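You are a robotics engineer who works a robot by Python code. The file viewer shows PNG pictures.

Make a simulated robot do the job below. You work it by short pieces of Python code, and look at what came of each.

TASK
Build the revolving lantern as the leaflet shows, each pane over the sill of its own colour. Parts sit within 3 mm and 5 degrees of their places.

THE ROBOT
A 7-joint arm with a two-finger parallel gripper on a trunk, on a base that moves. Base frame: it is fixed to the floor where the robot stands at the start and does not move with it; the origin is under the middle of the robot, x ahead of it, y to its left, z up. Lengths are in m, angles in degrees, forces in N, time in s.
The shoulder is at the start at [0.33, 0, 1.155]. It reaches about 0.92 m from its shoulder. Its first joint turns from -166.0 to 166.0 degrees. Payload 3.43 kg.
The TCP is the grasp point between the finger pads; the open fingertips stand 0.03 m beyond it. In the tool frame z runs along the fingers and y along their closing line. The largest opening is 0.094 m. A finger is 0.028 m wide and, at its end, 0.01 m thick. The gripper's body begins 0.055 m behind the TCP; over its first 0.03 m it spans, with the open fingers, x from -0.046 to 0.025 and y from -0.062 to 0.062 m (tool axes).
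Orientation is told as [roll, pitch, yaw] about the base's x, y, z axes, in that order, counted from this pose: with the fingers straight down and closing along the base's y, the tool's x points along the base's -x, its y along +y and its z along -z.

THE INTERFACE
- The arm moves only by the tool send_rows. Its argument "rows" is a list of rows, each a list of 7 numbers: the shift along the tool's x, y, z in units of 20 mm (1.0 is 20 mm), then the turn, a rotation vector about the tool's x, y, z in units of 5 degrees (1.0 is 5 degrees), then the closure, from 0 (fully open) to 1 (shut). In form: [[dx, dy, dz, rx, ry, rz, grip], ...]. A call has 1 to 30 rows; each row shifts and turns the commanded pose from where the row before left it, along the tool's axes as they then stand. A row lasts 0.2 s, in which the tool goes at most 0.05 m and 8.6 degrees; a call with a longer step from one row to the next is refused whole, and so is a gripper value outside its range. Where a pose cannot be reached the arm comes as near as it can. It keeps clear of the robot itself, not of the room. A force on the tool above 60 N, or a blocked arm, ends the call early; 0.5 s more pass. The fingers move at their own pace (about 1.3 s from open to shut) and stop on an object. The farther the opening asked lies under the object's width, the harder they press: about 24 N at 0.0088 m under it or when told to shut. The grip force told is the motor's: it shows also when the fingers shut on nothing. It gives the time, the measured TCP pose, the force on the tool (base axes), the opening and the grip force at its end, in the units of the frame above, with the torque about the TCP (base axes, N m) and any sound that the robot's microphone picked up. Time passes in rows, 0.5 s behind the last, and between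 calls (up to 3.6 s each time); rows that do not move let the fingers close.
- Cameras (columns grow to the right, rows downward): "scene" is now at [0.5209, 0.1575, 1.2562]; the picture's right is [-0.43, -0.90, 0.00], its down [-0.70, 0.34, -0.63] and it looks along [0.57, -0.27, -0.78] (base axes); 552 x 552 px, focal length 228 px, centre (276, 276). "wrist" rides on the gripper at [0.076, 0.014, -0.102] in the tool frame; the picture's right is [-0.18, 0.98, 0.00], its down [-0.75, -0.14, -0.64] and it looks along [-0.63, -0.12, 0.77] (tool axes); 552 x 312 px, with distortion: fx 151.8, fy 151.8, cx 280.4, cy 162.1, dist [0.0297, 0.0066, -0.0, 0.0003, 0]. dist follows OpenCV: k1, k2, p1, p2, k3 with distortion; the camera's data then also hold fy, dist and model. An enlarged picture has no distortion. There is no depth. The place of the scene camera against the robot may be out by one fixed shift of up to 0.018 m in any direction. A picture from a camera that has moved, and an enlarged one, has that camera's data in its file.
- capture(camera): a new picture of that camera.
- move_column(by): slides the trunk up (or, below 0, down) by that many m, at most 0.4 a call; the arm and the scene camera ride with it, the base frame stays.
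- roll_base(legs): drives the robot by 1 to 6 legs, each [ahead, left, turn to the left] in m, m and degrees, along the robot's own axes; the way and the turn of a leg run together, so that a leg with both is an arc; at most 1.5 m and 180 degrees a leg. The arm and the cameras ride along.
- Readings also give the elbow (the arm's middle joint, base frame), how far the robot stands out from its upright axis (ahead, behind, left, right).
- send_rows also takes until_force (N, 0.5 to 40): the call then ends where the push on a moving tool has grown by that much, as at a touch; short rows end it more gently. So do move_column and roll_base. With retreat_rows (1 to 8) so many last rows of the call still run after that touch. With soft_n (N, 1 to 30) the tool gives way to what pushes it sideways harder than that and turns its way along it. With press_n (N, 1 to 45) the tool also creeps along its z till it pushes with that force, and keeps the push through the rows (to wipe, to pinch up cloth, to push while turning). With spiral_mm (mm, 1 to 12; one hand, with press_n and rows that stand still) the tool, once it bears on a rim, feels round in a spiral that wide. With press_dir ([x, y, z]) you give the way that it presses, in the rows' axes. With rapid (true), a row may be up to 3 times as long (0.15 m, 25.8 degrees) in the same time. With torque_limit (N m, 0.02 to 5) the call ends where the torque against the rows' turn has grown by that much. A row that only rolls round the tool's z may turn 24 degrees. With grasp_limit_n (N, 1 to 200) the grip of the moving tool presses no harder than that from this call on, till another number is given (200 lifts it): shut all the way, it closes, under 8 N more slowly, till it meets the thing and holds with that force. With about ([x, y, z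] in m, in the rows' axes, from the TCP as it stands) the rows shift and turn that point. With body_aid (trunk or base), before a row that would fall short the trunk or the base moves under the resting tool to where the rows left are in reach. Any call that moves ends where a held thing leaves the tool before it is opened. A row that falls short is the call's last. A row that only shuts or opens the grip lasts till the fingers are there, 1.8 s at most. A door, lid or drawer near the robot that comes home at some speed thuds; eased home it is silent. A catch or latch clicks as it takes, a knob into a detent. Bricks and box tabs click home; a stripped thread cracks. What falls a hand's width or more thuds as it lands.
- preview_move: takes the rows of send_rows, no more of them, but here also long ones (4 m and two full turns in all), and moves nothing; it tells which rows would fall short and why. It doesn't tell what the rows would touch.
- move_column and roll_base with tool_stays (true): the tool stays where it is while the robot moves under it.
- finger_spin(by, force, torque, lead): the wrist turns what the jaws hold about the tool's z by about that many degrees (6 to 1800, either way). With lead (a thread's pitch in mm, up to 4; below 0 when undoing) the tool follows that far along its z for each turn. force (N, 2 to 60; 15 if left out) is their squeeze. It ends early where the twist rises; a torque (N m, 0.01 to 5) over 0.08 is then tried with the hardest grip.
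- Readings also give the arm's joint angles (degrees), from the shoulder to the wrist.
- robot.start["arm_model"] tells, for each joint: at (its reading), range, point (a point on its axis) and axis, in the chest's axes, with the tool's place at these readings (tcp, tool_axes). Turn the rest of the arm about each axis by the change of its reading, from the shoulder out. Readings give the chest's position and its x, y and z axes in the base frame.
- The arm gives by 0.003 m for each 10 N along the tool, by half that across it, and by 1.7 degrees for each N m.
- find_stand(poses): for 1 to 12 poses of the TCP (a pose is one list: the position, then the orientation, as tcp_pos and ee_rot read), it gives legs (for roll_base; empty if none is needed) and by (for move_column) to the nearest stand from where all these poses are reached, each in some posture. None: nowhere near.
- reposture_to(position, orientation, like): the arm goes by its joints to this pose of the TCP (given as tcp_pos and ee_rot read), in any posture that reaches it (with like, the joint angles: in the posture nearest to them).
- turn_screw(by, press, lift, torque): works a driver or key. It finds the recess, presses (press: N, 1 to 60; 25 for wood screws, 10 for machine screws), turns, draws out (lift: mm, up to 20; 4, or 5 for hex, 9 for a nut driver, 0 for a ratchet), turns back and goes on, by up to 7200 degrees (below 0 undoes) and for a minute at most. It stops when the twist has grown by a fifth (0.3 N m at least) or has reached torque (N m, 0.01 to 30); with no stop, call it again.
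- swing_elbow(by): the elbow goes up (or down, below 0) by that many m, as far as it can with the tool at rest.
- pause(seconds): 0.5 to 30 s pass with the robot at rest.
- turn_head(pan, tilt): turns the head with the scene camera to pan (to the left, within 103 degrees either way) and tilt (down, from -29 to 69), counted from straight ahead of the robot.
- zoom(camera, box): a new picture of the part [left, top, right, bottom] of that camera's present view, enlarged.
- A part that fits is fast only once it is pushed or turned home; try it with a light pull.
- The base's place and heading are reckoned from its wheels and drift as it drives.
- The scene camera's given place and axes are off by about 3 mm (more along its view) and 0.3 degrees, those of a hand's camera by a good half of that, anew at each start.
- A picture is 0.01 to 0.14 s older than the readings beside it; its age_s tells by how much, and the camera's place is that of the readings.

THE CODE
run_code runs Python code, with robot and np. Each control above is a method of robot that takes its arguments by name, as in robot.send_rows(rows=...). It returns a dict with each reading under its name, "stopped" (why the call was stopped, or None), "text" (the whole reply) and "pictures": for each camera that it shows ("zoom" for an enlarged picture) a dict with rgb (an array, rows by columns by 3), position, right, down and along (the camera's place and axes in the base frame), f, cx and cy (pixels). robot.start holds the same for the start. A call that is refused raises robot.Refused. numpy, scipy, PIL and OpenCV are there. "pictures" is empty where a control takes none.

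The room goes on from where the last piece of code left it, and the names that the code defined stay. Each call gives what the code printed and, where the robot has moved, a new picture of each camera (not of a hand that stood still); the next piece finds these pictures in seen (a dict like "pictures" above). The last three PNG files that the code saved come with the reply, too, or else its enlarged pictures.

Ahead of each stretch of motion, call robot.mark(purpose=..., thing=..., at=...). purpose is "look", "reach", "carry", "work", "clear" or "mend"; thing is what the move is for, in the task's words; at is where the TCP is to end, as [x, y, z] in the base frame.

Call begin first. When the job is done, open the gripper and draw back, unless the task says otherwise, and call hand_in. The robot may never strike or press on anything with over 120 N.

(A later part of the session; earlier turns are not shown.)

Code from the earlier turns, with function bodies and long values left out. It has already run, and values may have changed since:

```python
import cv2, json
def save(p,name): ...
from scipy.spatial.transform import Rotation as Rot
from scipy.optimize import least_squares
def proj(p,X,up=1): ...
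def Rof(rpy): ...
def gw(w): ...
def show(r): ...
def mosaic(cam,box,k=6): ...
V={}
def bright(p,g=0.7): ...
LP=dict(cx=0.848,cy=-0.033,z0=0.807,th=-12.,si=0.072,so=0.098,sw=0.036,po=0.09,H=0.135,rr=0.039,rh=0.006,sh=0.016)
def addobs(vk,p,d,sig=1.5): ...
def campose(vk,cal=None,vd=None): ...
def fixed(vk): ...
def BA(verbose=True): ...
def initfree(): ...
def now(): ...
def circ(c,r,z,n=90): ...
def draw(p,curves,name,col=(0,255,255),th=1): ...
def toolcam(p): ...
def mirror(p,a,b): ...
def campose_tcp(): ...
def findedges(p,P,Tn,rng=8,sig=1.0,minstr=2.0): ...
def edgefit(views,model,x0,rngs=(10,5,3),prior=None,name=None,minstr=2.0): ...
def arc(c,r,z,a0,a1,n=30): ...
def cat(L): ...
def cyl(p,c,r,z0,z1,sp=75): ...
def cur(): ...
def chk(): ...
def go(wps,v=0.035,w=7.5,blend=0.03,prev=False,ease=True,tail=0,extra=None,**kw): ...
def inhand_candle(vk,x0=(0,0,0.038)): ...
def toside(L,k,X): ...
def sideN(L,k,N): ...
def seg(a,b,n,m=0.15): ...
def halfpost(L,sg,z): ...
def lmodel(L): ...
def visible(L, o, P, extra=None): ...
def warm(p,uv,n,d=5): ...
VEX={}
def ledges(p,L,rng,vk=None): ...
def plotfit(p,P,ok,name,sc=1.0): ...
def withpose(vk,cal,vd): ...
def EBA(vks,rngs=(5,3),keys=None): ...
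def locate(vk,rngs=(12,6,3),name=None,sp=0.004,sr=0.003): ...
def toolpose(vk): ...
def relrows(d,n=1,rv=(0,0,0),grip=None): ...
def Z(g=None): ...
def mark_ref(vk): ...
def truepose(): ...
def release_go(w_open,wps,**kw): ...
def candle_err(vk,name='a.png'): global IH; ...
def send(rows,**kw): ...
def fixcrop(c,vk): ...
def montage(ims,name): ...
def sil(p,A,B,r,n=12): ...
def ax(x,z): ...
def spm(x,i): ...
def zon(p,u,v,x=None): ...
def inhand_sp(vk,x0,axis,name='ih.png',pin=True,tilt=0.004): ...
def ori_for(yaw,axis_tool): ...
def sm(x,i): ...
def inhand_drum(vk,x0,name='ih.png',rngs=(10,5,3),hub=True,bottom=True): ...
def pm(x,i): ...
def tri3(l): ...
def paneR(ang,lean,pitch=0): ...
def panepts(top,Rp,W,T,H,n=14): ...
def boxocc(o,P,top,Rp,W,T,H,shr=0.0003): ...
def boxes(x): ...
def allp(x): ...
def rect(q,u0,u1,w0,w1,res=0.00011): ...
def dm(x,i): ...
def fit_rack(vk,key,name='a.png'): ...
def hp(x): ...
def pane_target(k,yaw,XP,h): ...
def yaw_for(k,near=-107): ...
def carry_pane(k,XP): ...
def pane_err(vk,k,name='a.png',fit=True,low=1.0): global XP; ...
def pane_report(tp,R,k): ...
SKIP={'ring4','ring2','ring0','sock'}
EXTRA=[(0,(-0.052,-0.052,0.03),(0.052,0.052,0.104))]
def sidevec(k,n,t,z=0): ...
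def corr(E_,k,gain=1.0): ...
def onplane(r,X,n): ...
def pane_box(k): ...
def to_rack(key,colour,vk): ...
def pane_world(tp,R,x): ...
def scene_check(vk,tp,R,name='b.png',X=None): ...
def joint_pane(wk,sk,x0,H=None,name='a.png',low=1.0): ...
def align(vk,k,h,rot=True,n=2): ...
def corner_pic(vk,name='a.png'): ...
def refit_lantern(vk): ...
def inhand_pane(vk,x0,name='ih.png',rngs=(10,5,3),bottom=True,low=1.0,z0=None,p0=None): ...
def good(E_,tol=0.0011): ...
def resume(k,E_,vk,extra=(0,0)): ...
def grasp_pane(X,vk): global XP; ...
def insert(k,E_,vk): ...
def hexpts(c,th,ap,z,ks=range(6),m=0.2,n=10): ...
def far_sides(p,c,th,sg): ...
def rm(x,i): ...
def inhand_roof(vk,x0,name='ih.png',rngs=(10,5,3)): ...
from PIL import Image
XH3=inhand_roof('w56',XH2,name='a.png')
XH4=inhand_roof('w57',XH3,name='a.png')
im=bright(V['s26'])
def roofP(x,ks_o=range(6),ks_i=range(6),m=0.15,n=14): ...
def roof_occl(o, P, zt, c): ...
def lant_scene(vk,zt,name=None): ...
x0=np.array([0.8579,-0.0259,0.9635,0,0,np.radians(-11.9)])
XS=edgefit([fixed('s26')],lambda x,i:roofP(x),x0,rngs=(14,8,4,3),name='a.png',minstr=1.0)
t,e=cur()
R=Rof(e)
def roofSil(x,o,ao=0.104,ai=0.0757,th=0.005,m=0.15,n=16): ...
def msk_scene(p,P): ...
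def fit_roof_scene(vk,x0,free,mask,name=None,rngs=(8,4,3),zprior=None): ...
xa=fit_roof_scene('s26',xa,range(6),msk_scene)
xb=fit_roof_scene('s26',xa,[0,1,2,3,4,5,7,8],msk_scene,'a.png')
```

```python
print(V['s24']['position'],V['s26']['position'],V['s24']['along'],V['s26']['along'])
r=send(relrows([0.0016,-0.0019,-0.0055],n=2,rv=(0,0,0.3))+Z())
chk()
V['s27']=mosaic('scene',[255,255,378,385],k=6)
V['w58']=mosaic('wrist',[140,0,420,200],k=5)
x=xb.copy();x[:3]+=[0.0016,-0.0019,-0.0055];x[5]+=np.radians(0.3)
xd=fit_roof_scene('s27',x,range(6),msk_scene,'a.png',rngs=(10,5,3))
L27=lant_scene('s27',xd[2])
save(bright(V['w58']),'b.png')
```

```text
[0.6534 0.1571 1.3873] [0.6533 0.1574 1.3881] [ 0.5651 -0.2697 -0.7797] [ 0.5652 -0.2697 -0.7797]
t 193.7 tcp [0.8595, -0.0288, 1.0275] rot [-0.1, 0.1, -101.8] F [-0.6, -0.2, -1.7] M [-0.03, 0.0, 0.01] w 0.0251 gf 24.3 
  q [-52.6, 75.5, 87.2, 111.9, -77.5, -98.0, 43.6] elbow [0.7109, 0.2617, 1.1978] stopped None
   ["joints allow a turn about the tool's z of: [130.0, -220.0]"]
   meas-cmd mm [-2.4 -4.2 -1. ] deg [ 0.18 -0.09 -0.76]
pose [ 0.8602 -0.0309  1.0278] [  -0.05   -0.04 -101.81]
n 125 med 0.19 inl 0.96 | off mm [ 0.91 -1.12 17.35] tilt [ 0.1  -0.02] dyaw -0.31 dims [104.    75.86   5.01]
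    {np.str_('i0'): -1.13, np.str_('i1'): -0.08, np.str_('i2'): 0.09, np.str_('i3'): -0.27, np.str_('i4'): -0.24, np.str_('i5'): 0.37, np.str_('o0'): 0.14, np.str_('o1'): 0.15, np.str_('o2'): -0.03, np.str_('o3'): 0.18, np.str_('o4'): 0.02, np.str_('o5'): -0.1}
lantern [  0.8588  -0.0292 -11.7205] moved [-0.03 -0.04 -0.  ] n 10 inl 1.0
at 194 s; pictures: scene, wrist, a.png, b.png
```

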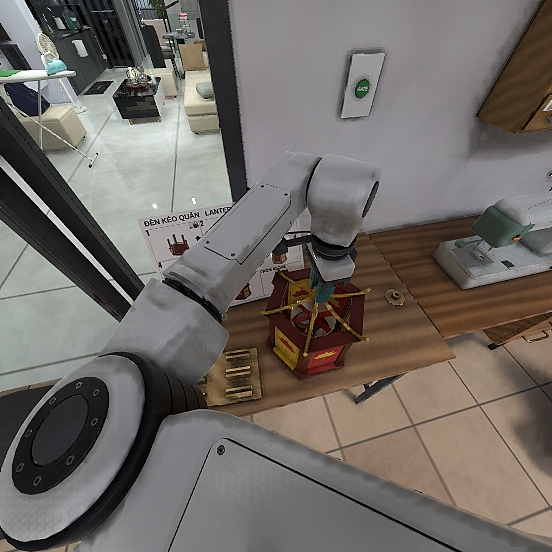

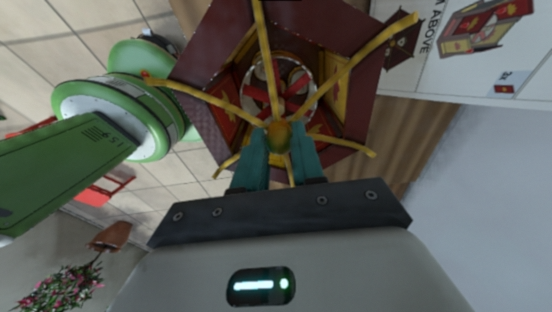

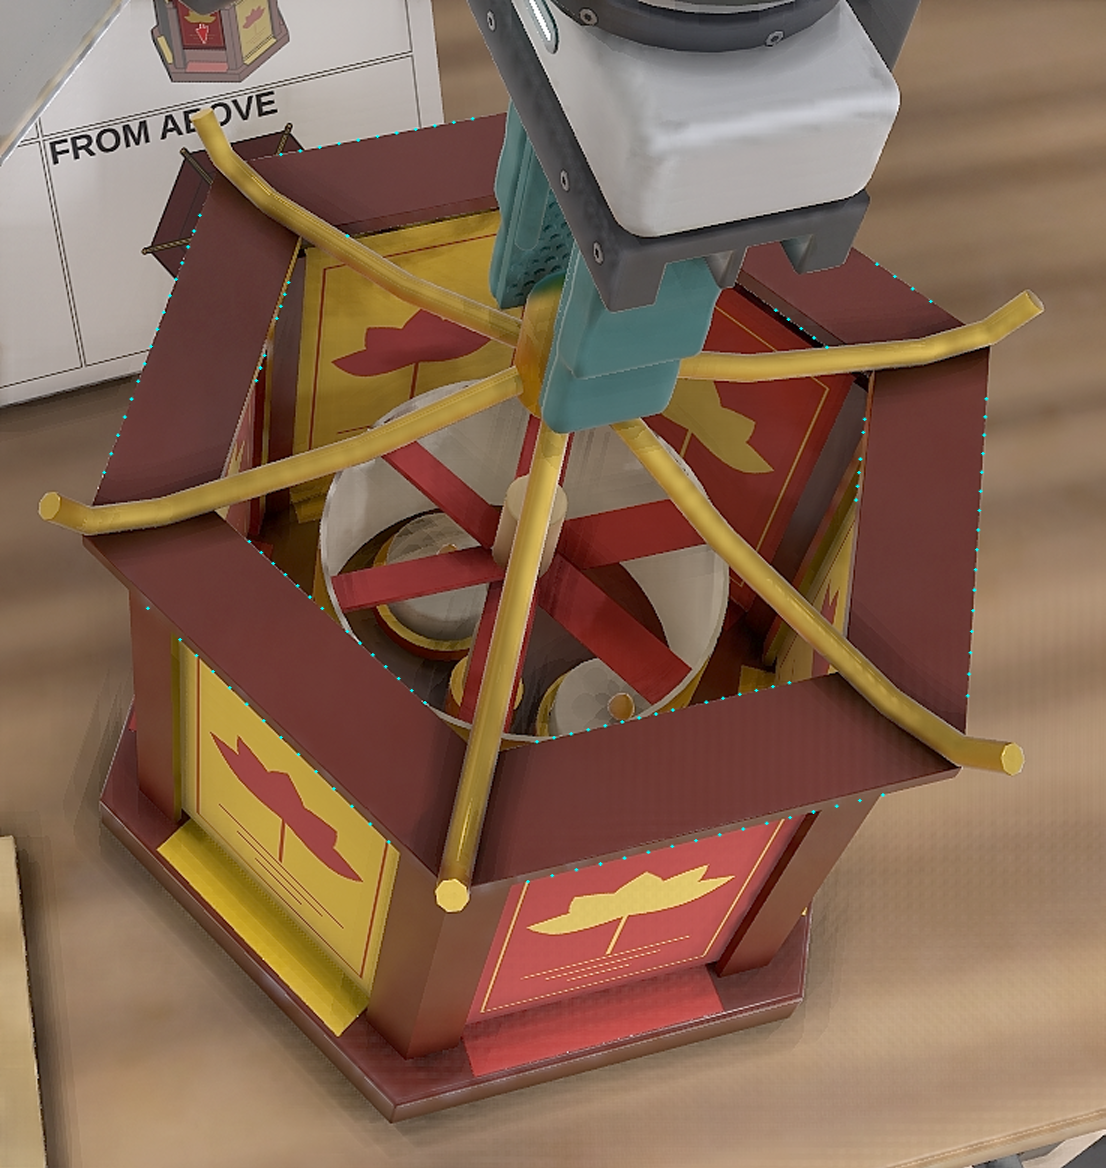

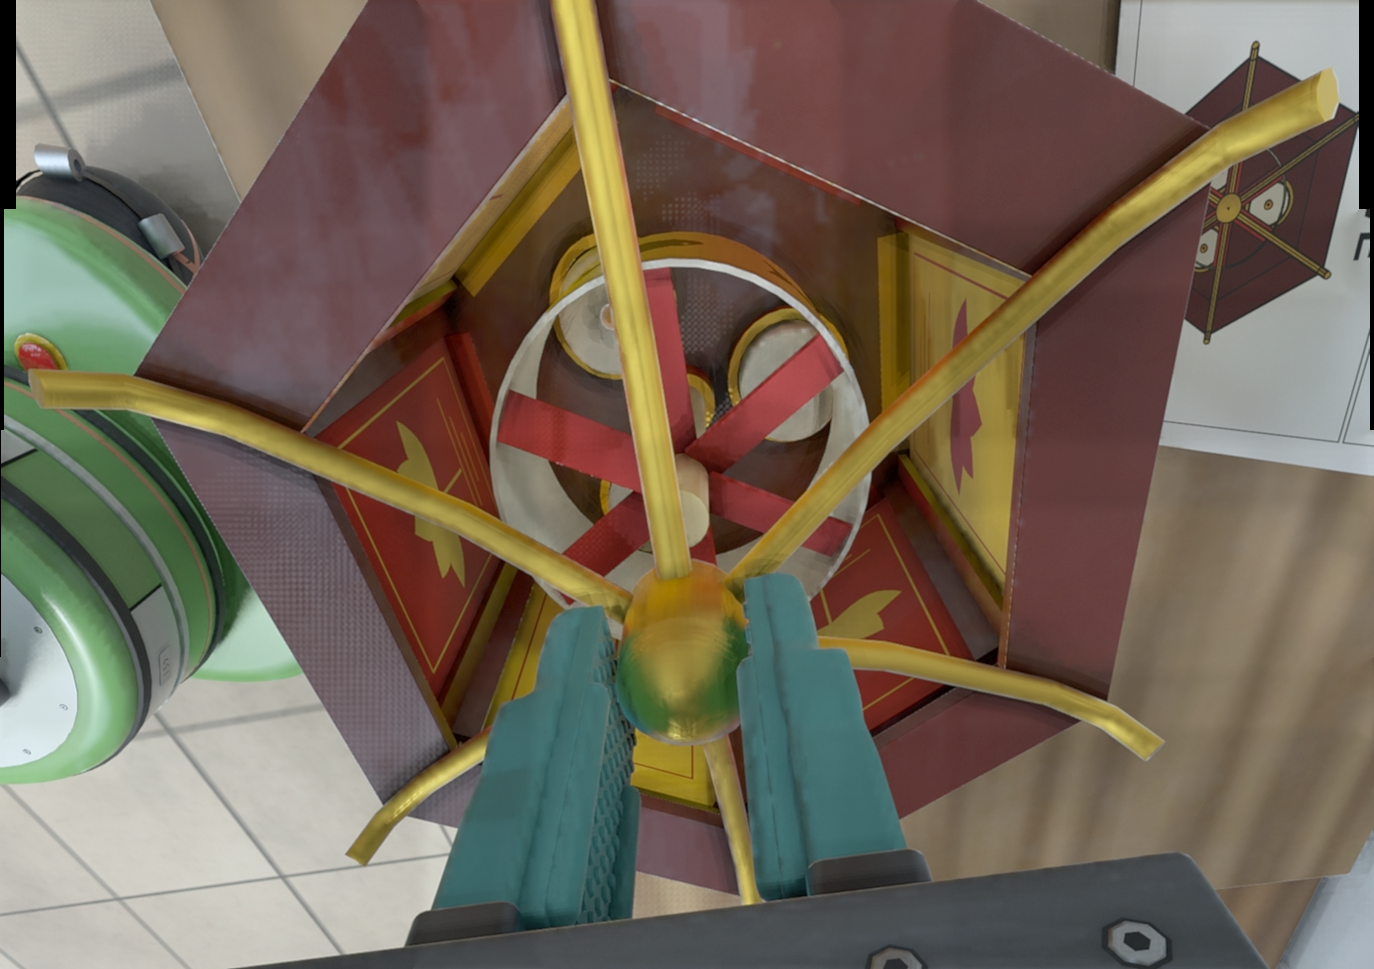

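```python
rows=relrows([-0.0008,0.0010,-0.0015],n=1,rv=(0,0,0.3))+relrows([0,0,-0.0135],n=9)
r=send(rows,until_force=4)
chk()
V['s28']=mosaic('scene',[255,255,378,385],k=6)
V['w59']=mosaic('wrist',[140,0,420,200],k=5)
x=xd.copy();x[:3]+=[-0.0008,0.001,cur()[0][2]-1.0278]
xe=fit_roof_scene('s28',x,range(6),msk_scene,'a.png',rngs=(12,6,3))
L28=lant_scene('s28',xe[2])
print(r['text'])
```

```text
t 196.4 tcp [0.8591, -0.0292, 1.0157] rot [-0.1, -0.1, -101.3] F [-0.7, -0.1, -1.1] M [0.03, 0.01, -0.02] w 0.0251 gf 23.7 
  q [-52.9, 74.4, 88.3, 111.6, -76.1, -97.3, 43.7] elbow [0.7079, 0.2596, 1.1867] stopped stopped in row 10: the force on the tool changed by as much as was asked; the commanded pose now lies on the row's line, as far along as the tool got
   ["joints allow a turn about the tool's z of: [130.0, -220.0]", "stopped in row 10: the force on the tool changed by as much as was asked; the commanded pose now lies on the row's line, as far along as the tool got"]
   meas-cmd mm [-2.  -3.6 -1. ] deg [ 0.34 -0.05 -0.66]
pose [ 0.8598 -0.0294  1.0153] [  -0.12    0.11 -101.41]
n 136 med 0.2 inl 0.93 | off mm [ 0.96 -0.13  5.47] tilt [0.11 0.02] dyaw 0.09 dims [104.    75.86   5.01]
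    {np.str_('i0'): -0.23, np.str_('i1'): -0.11, np.str_('i2'): -0.15, np.str_('i3'): 0.22, np.str_('i4'): -0.21, np.str_('i5'): 1.84, np.str_('o0'): 0.03, np.str_('o1'): 0.12, np.str_('o2'): -0.04, np.str_('o3'): -0.05, np.str_('o4'): 0.0, np.str_('o5'): -0.02}
lantern [  0.8589  -0.029  -11.6429] moved [0.01 0.15 0.08] n 10 inl 1.0
clock: 196.4
tcp_pos: [0.8591, -0.0292, 1.0157]
ee_rot: [-0.1, -0.1, -101.3]
contact_force: [-0.7, -0.1, -1.1]
moment: [0.03, 0.01, -0.02]
grip_width: 0.0251
grip_force: 23.7
joint angles: [-52.9, 74.4, 88.3, 111.6, -76.1, -97.3, 43.7]
elbow: [0.7079, 0.2596, 1.1867]
joints allow a turn about the tool's z of: [130.0, -220.0]
trunk travel left (down, up): [-0.482, 0.128]
robot x, y, heading: [0.1317, -0.0003, 0.0]
stands out: [0.831, 0.45, 0.34, 0.29]
chest position: [0.4629, -0.0003, 1.2869]
chest axes: [[1.0, -0.0001, -0.0002], [0.0001, 1.0, -0.0001], [0.0002, 0.0001, 1.0]]
head pan, tilt: [-25.5, 51.2]
stopped in row 10: the force on the tool changed by as much as was asked; the commanded pose now lies on the row's line, as far along as the tool got
at 196 s; pictures: scene, wrist, a.png
```

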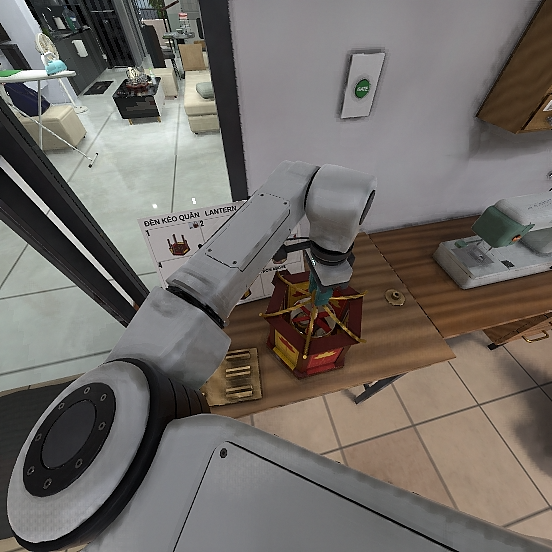

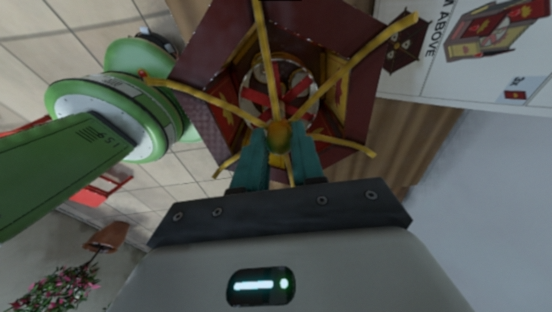

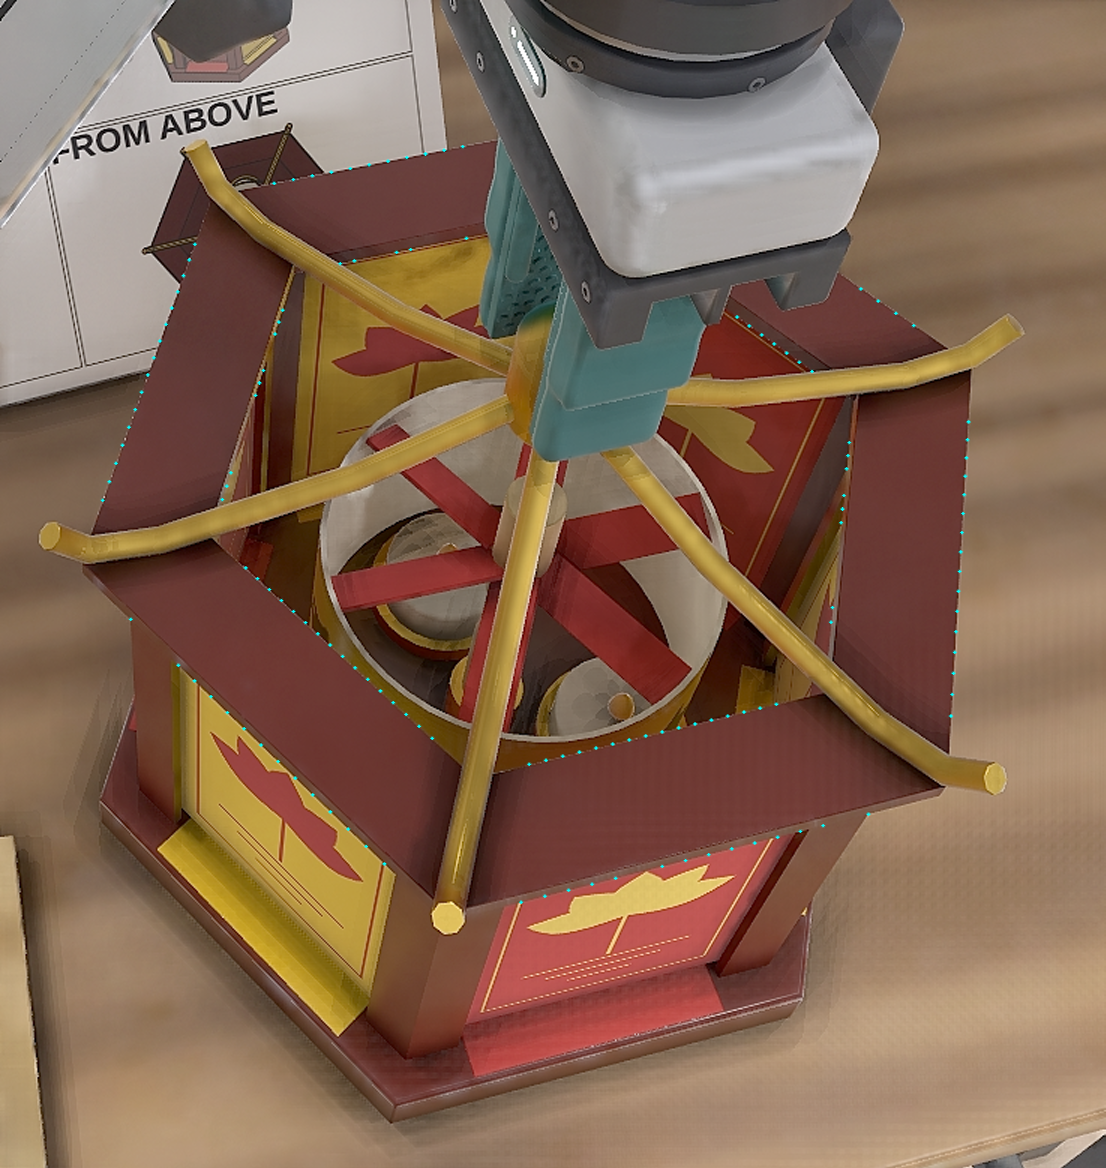

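```python
p0,e0=cur()
end=np.array([p0[0]-0.01,p0[1]-0.015,1.17])
robot.mark(purpose='clear',thing='roof',at=[float(x) for x in end])
r=release_go(0.045,[(np.r_[p0[:2],1.075],[0,0,e0[2]],gw(0.06)),(end,[0,0,e0[2]],0.0)],v=0.03,blend=0.02,tail=1)
V['s29']=mosaic('scene',[255,255,378,385],k=6)
V['w60']=mosaic('wrist',[190,50,370,200],k=6)
xf=fit_roof_scene('s29',xe,range(6),lambda p,P:np.ones(len(P),bool),None,rngs=(8,5,3))
L29=lant_scene('s29',xf[2])
im=V['s29']['rgb'];Image.fromarray(cv2.resize((255*(im/255.)**0.7).astype(np.uint8),None,fx=1.5,fy=1.5,interpolation=cv2.INTER_CUBIC)).save('a.png')
save(bright(V['w60']),'b.png')
```

```text
t 199.4 tcp [0.8489, -0.0446, 1.1729] rot [0.0, -0.2, -101.3] F [-0.2, 0.2, 0.2] M [0.01, -0.02, 0.0] w 0.0936 gf 0.1 
  q [-46.6, 83.9, 69.7, 112.2, -92.0, -111.0, 36.3] elbow [0.7423, 0.2438, 1.259] stopped None
   ["joints allow a turn about the tool's z of: [130.0, -100.0]"]
   meas-cmd mm [-2.6 -4.3  2.9] deg [ 0.28 -0.18 -0.55]
pose [ 0.8495 -0.0443  1.174 ] [   0.14   -0.04 -101.3 ]
   err mm [-0.3  0.1  4. ]
n 174 med 0.16 inl 0.88 | off mm [ 0.06 -0.62  5.3 ] tilt [ 0.09 -0.04] dyaw 0.18 dims [104.    75.86   5.01]
    {np.str_('i0'): -0.0, np.str_('i1'): -0.09, np.str_('i2'): -0.02, np.str_('i3'): -0.03, np.str_('i4'): -0.23, np.str_('i5'): 1.58, np.str_('o0'): -0.01, np.str_('o1'): 0.14, np.str_('o2'): -0.04, np.str_('o3'): -0.05, np.str_('o4'): -0.01, np.str_('o5'): -0.16}
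lantern [  0.8589  -0.0291 -11.7025] moved [0.   0.06 0.02] n 9 inl 1.0
at 199 s; pictures: scene, wrist, a.png, b.png
```

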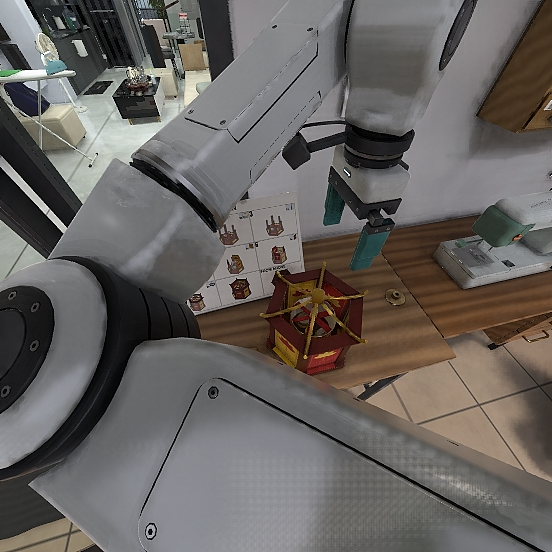

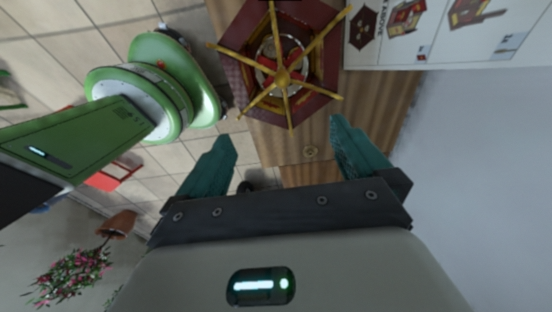

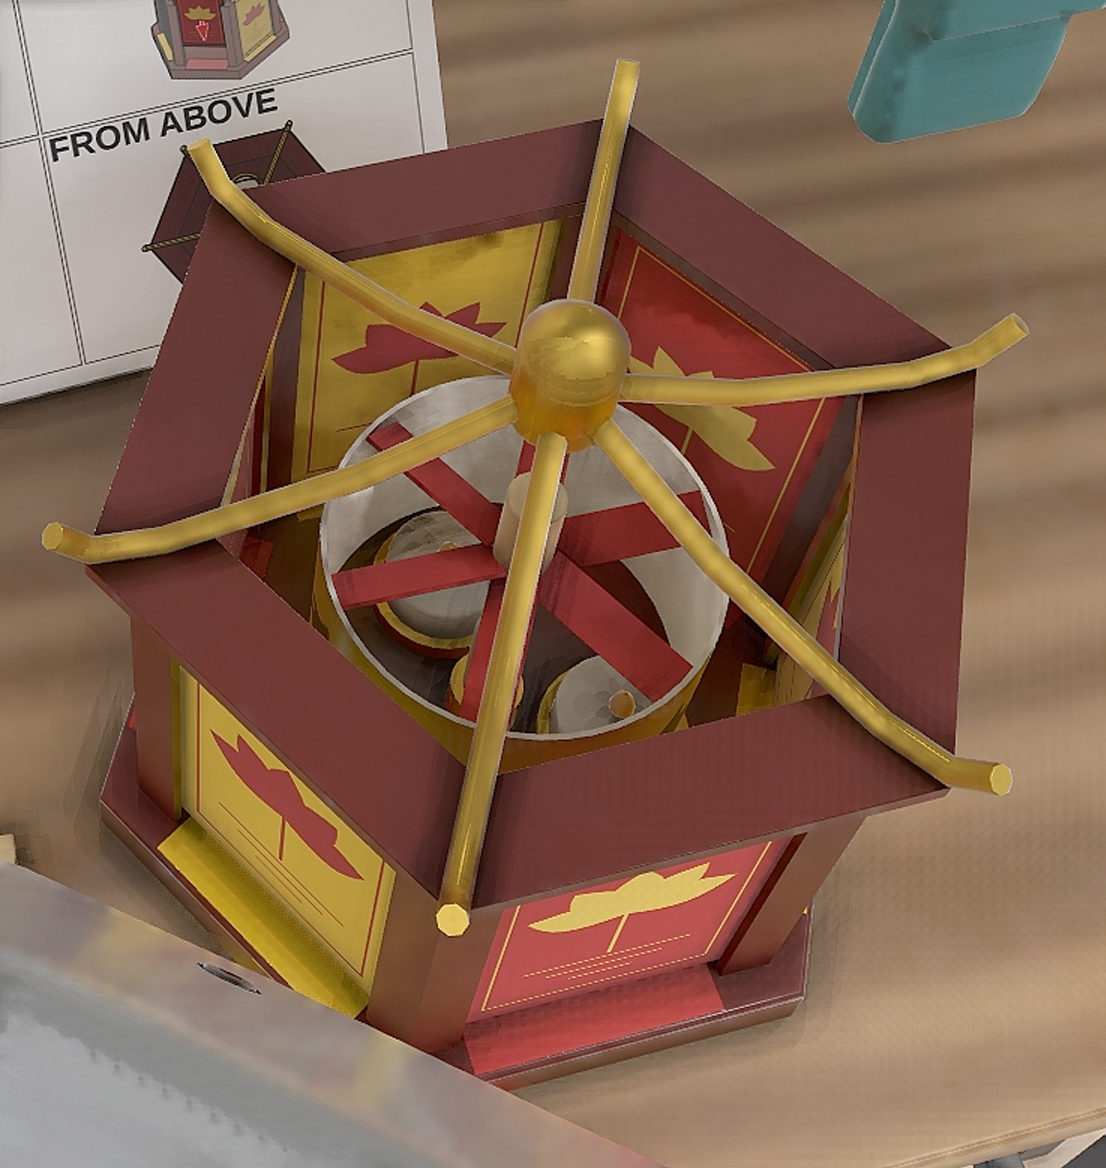

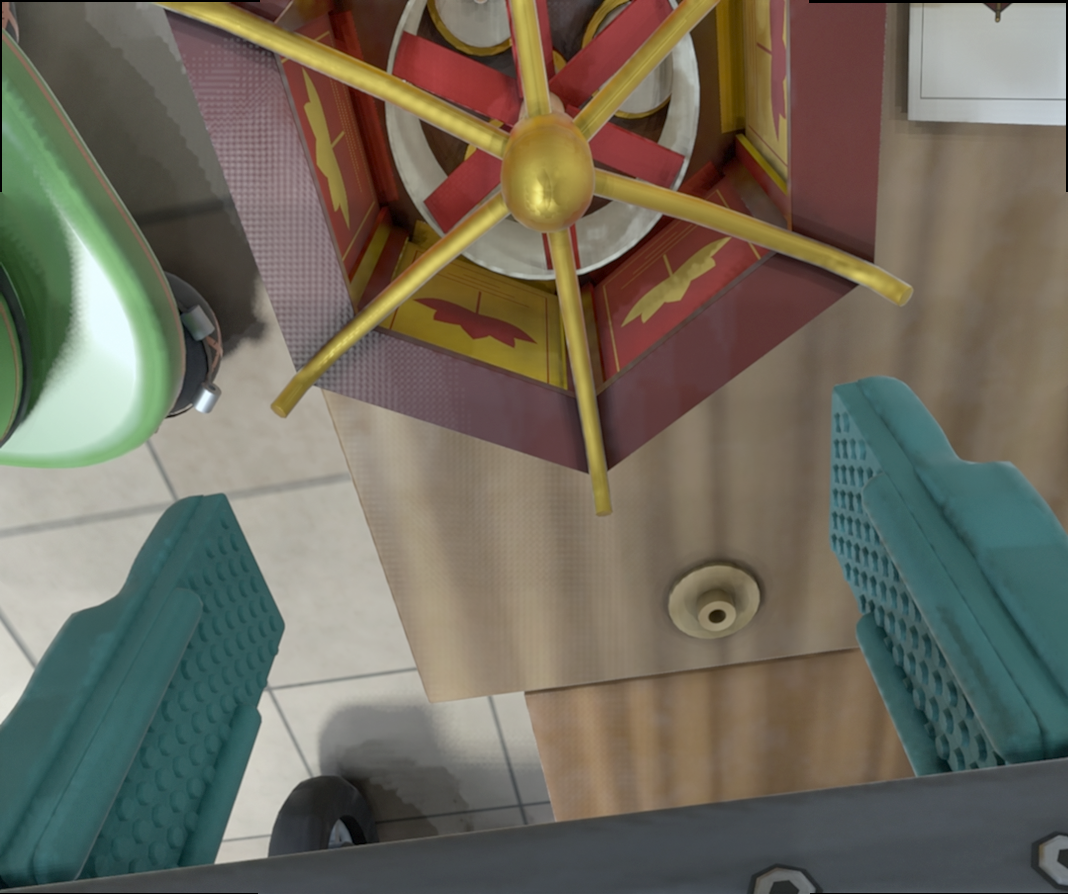

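```python
V['w61']=mosaic('wrist',[200,0,552,140],k=5)
save(bright(V['w61']),'a.png')
V['w62']=mosaic('wrist',[225,0,340,115],k=6)
im=V['w62']['rgb'];Image.fromarray(cv2.resize((255*(im/255.)**0.6).astype(np.uint8),None,fx=1.5,fy=1.5,interpolation=cv2.INTER_CUBIC)).save('b.png')
```

```text
at 199 s; pictures: a.png, b.png
```

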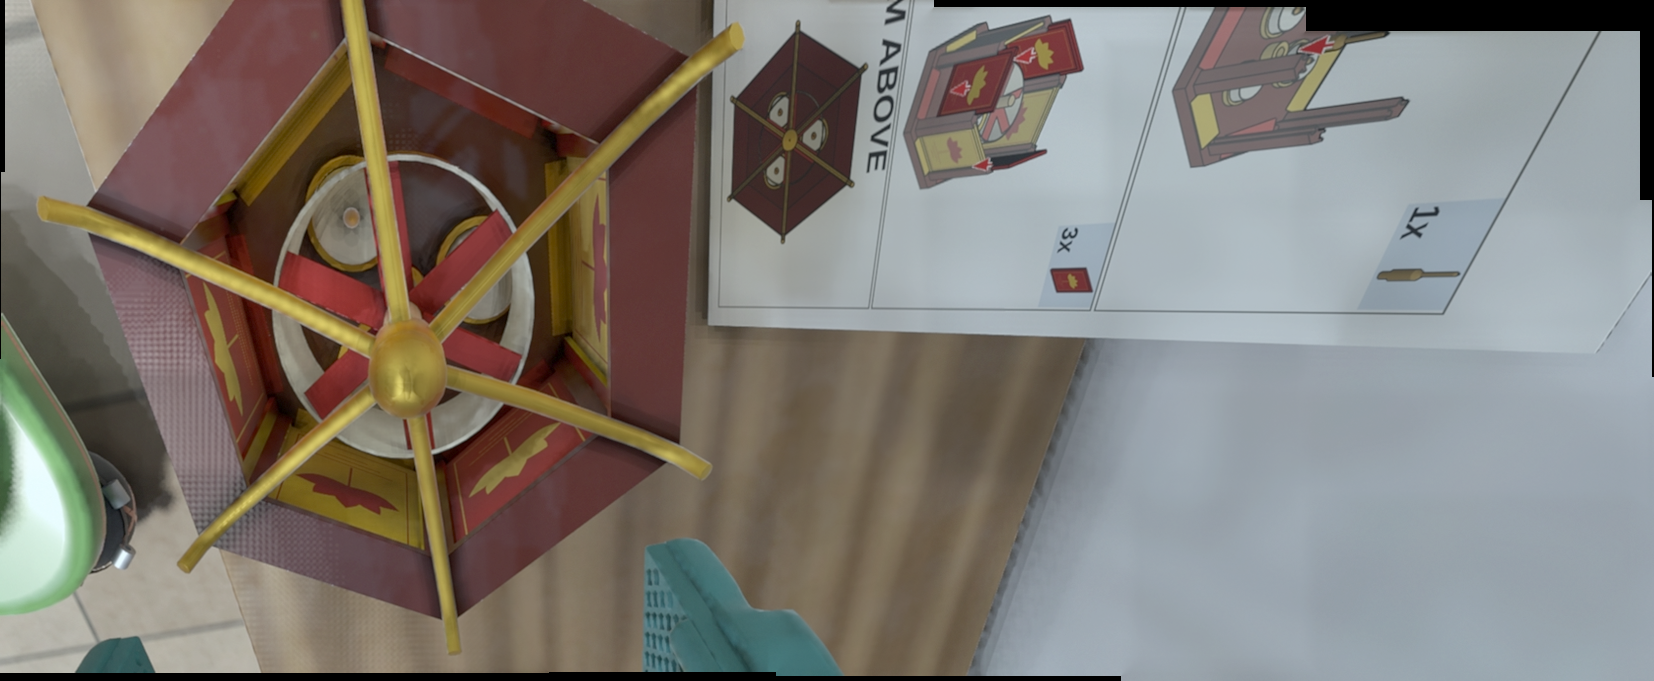

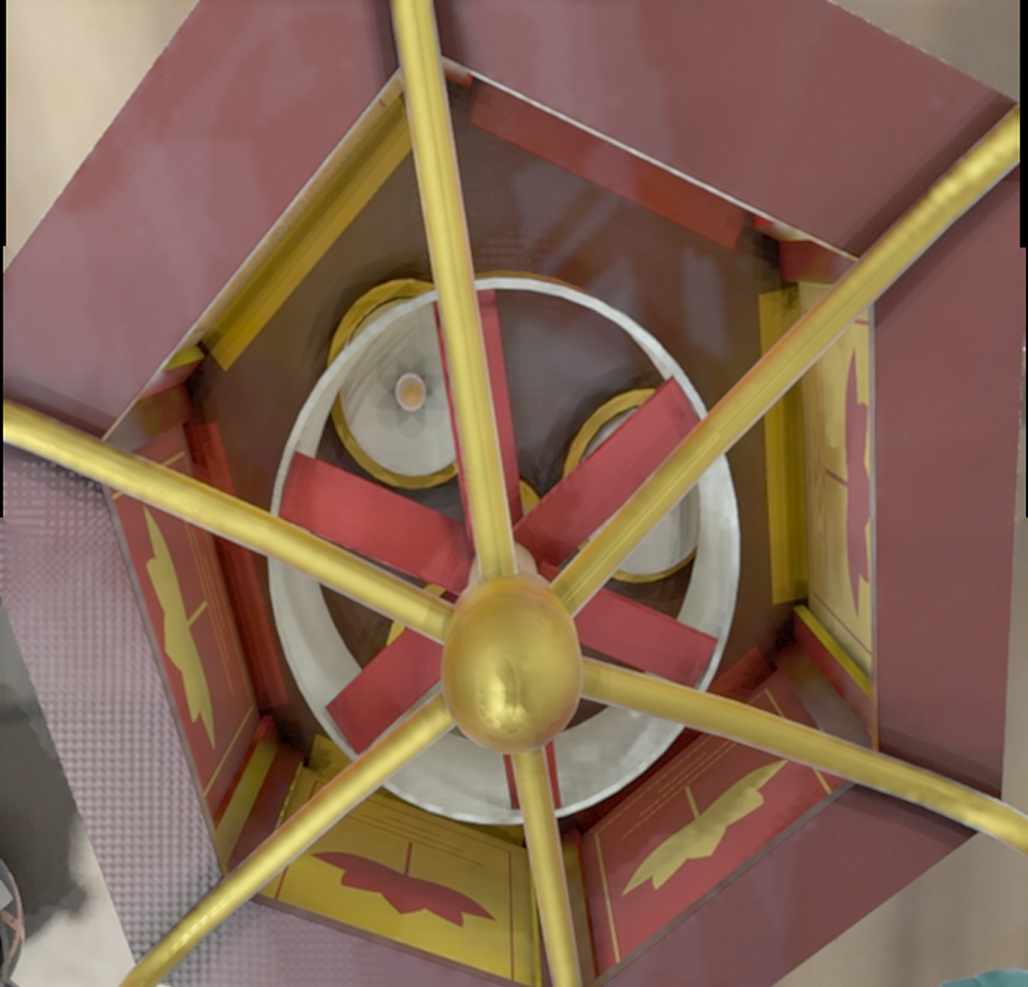

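Request:
hand_in()

```text
Handed in.
```

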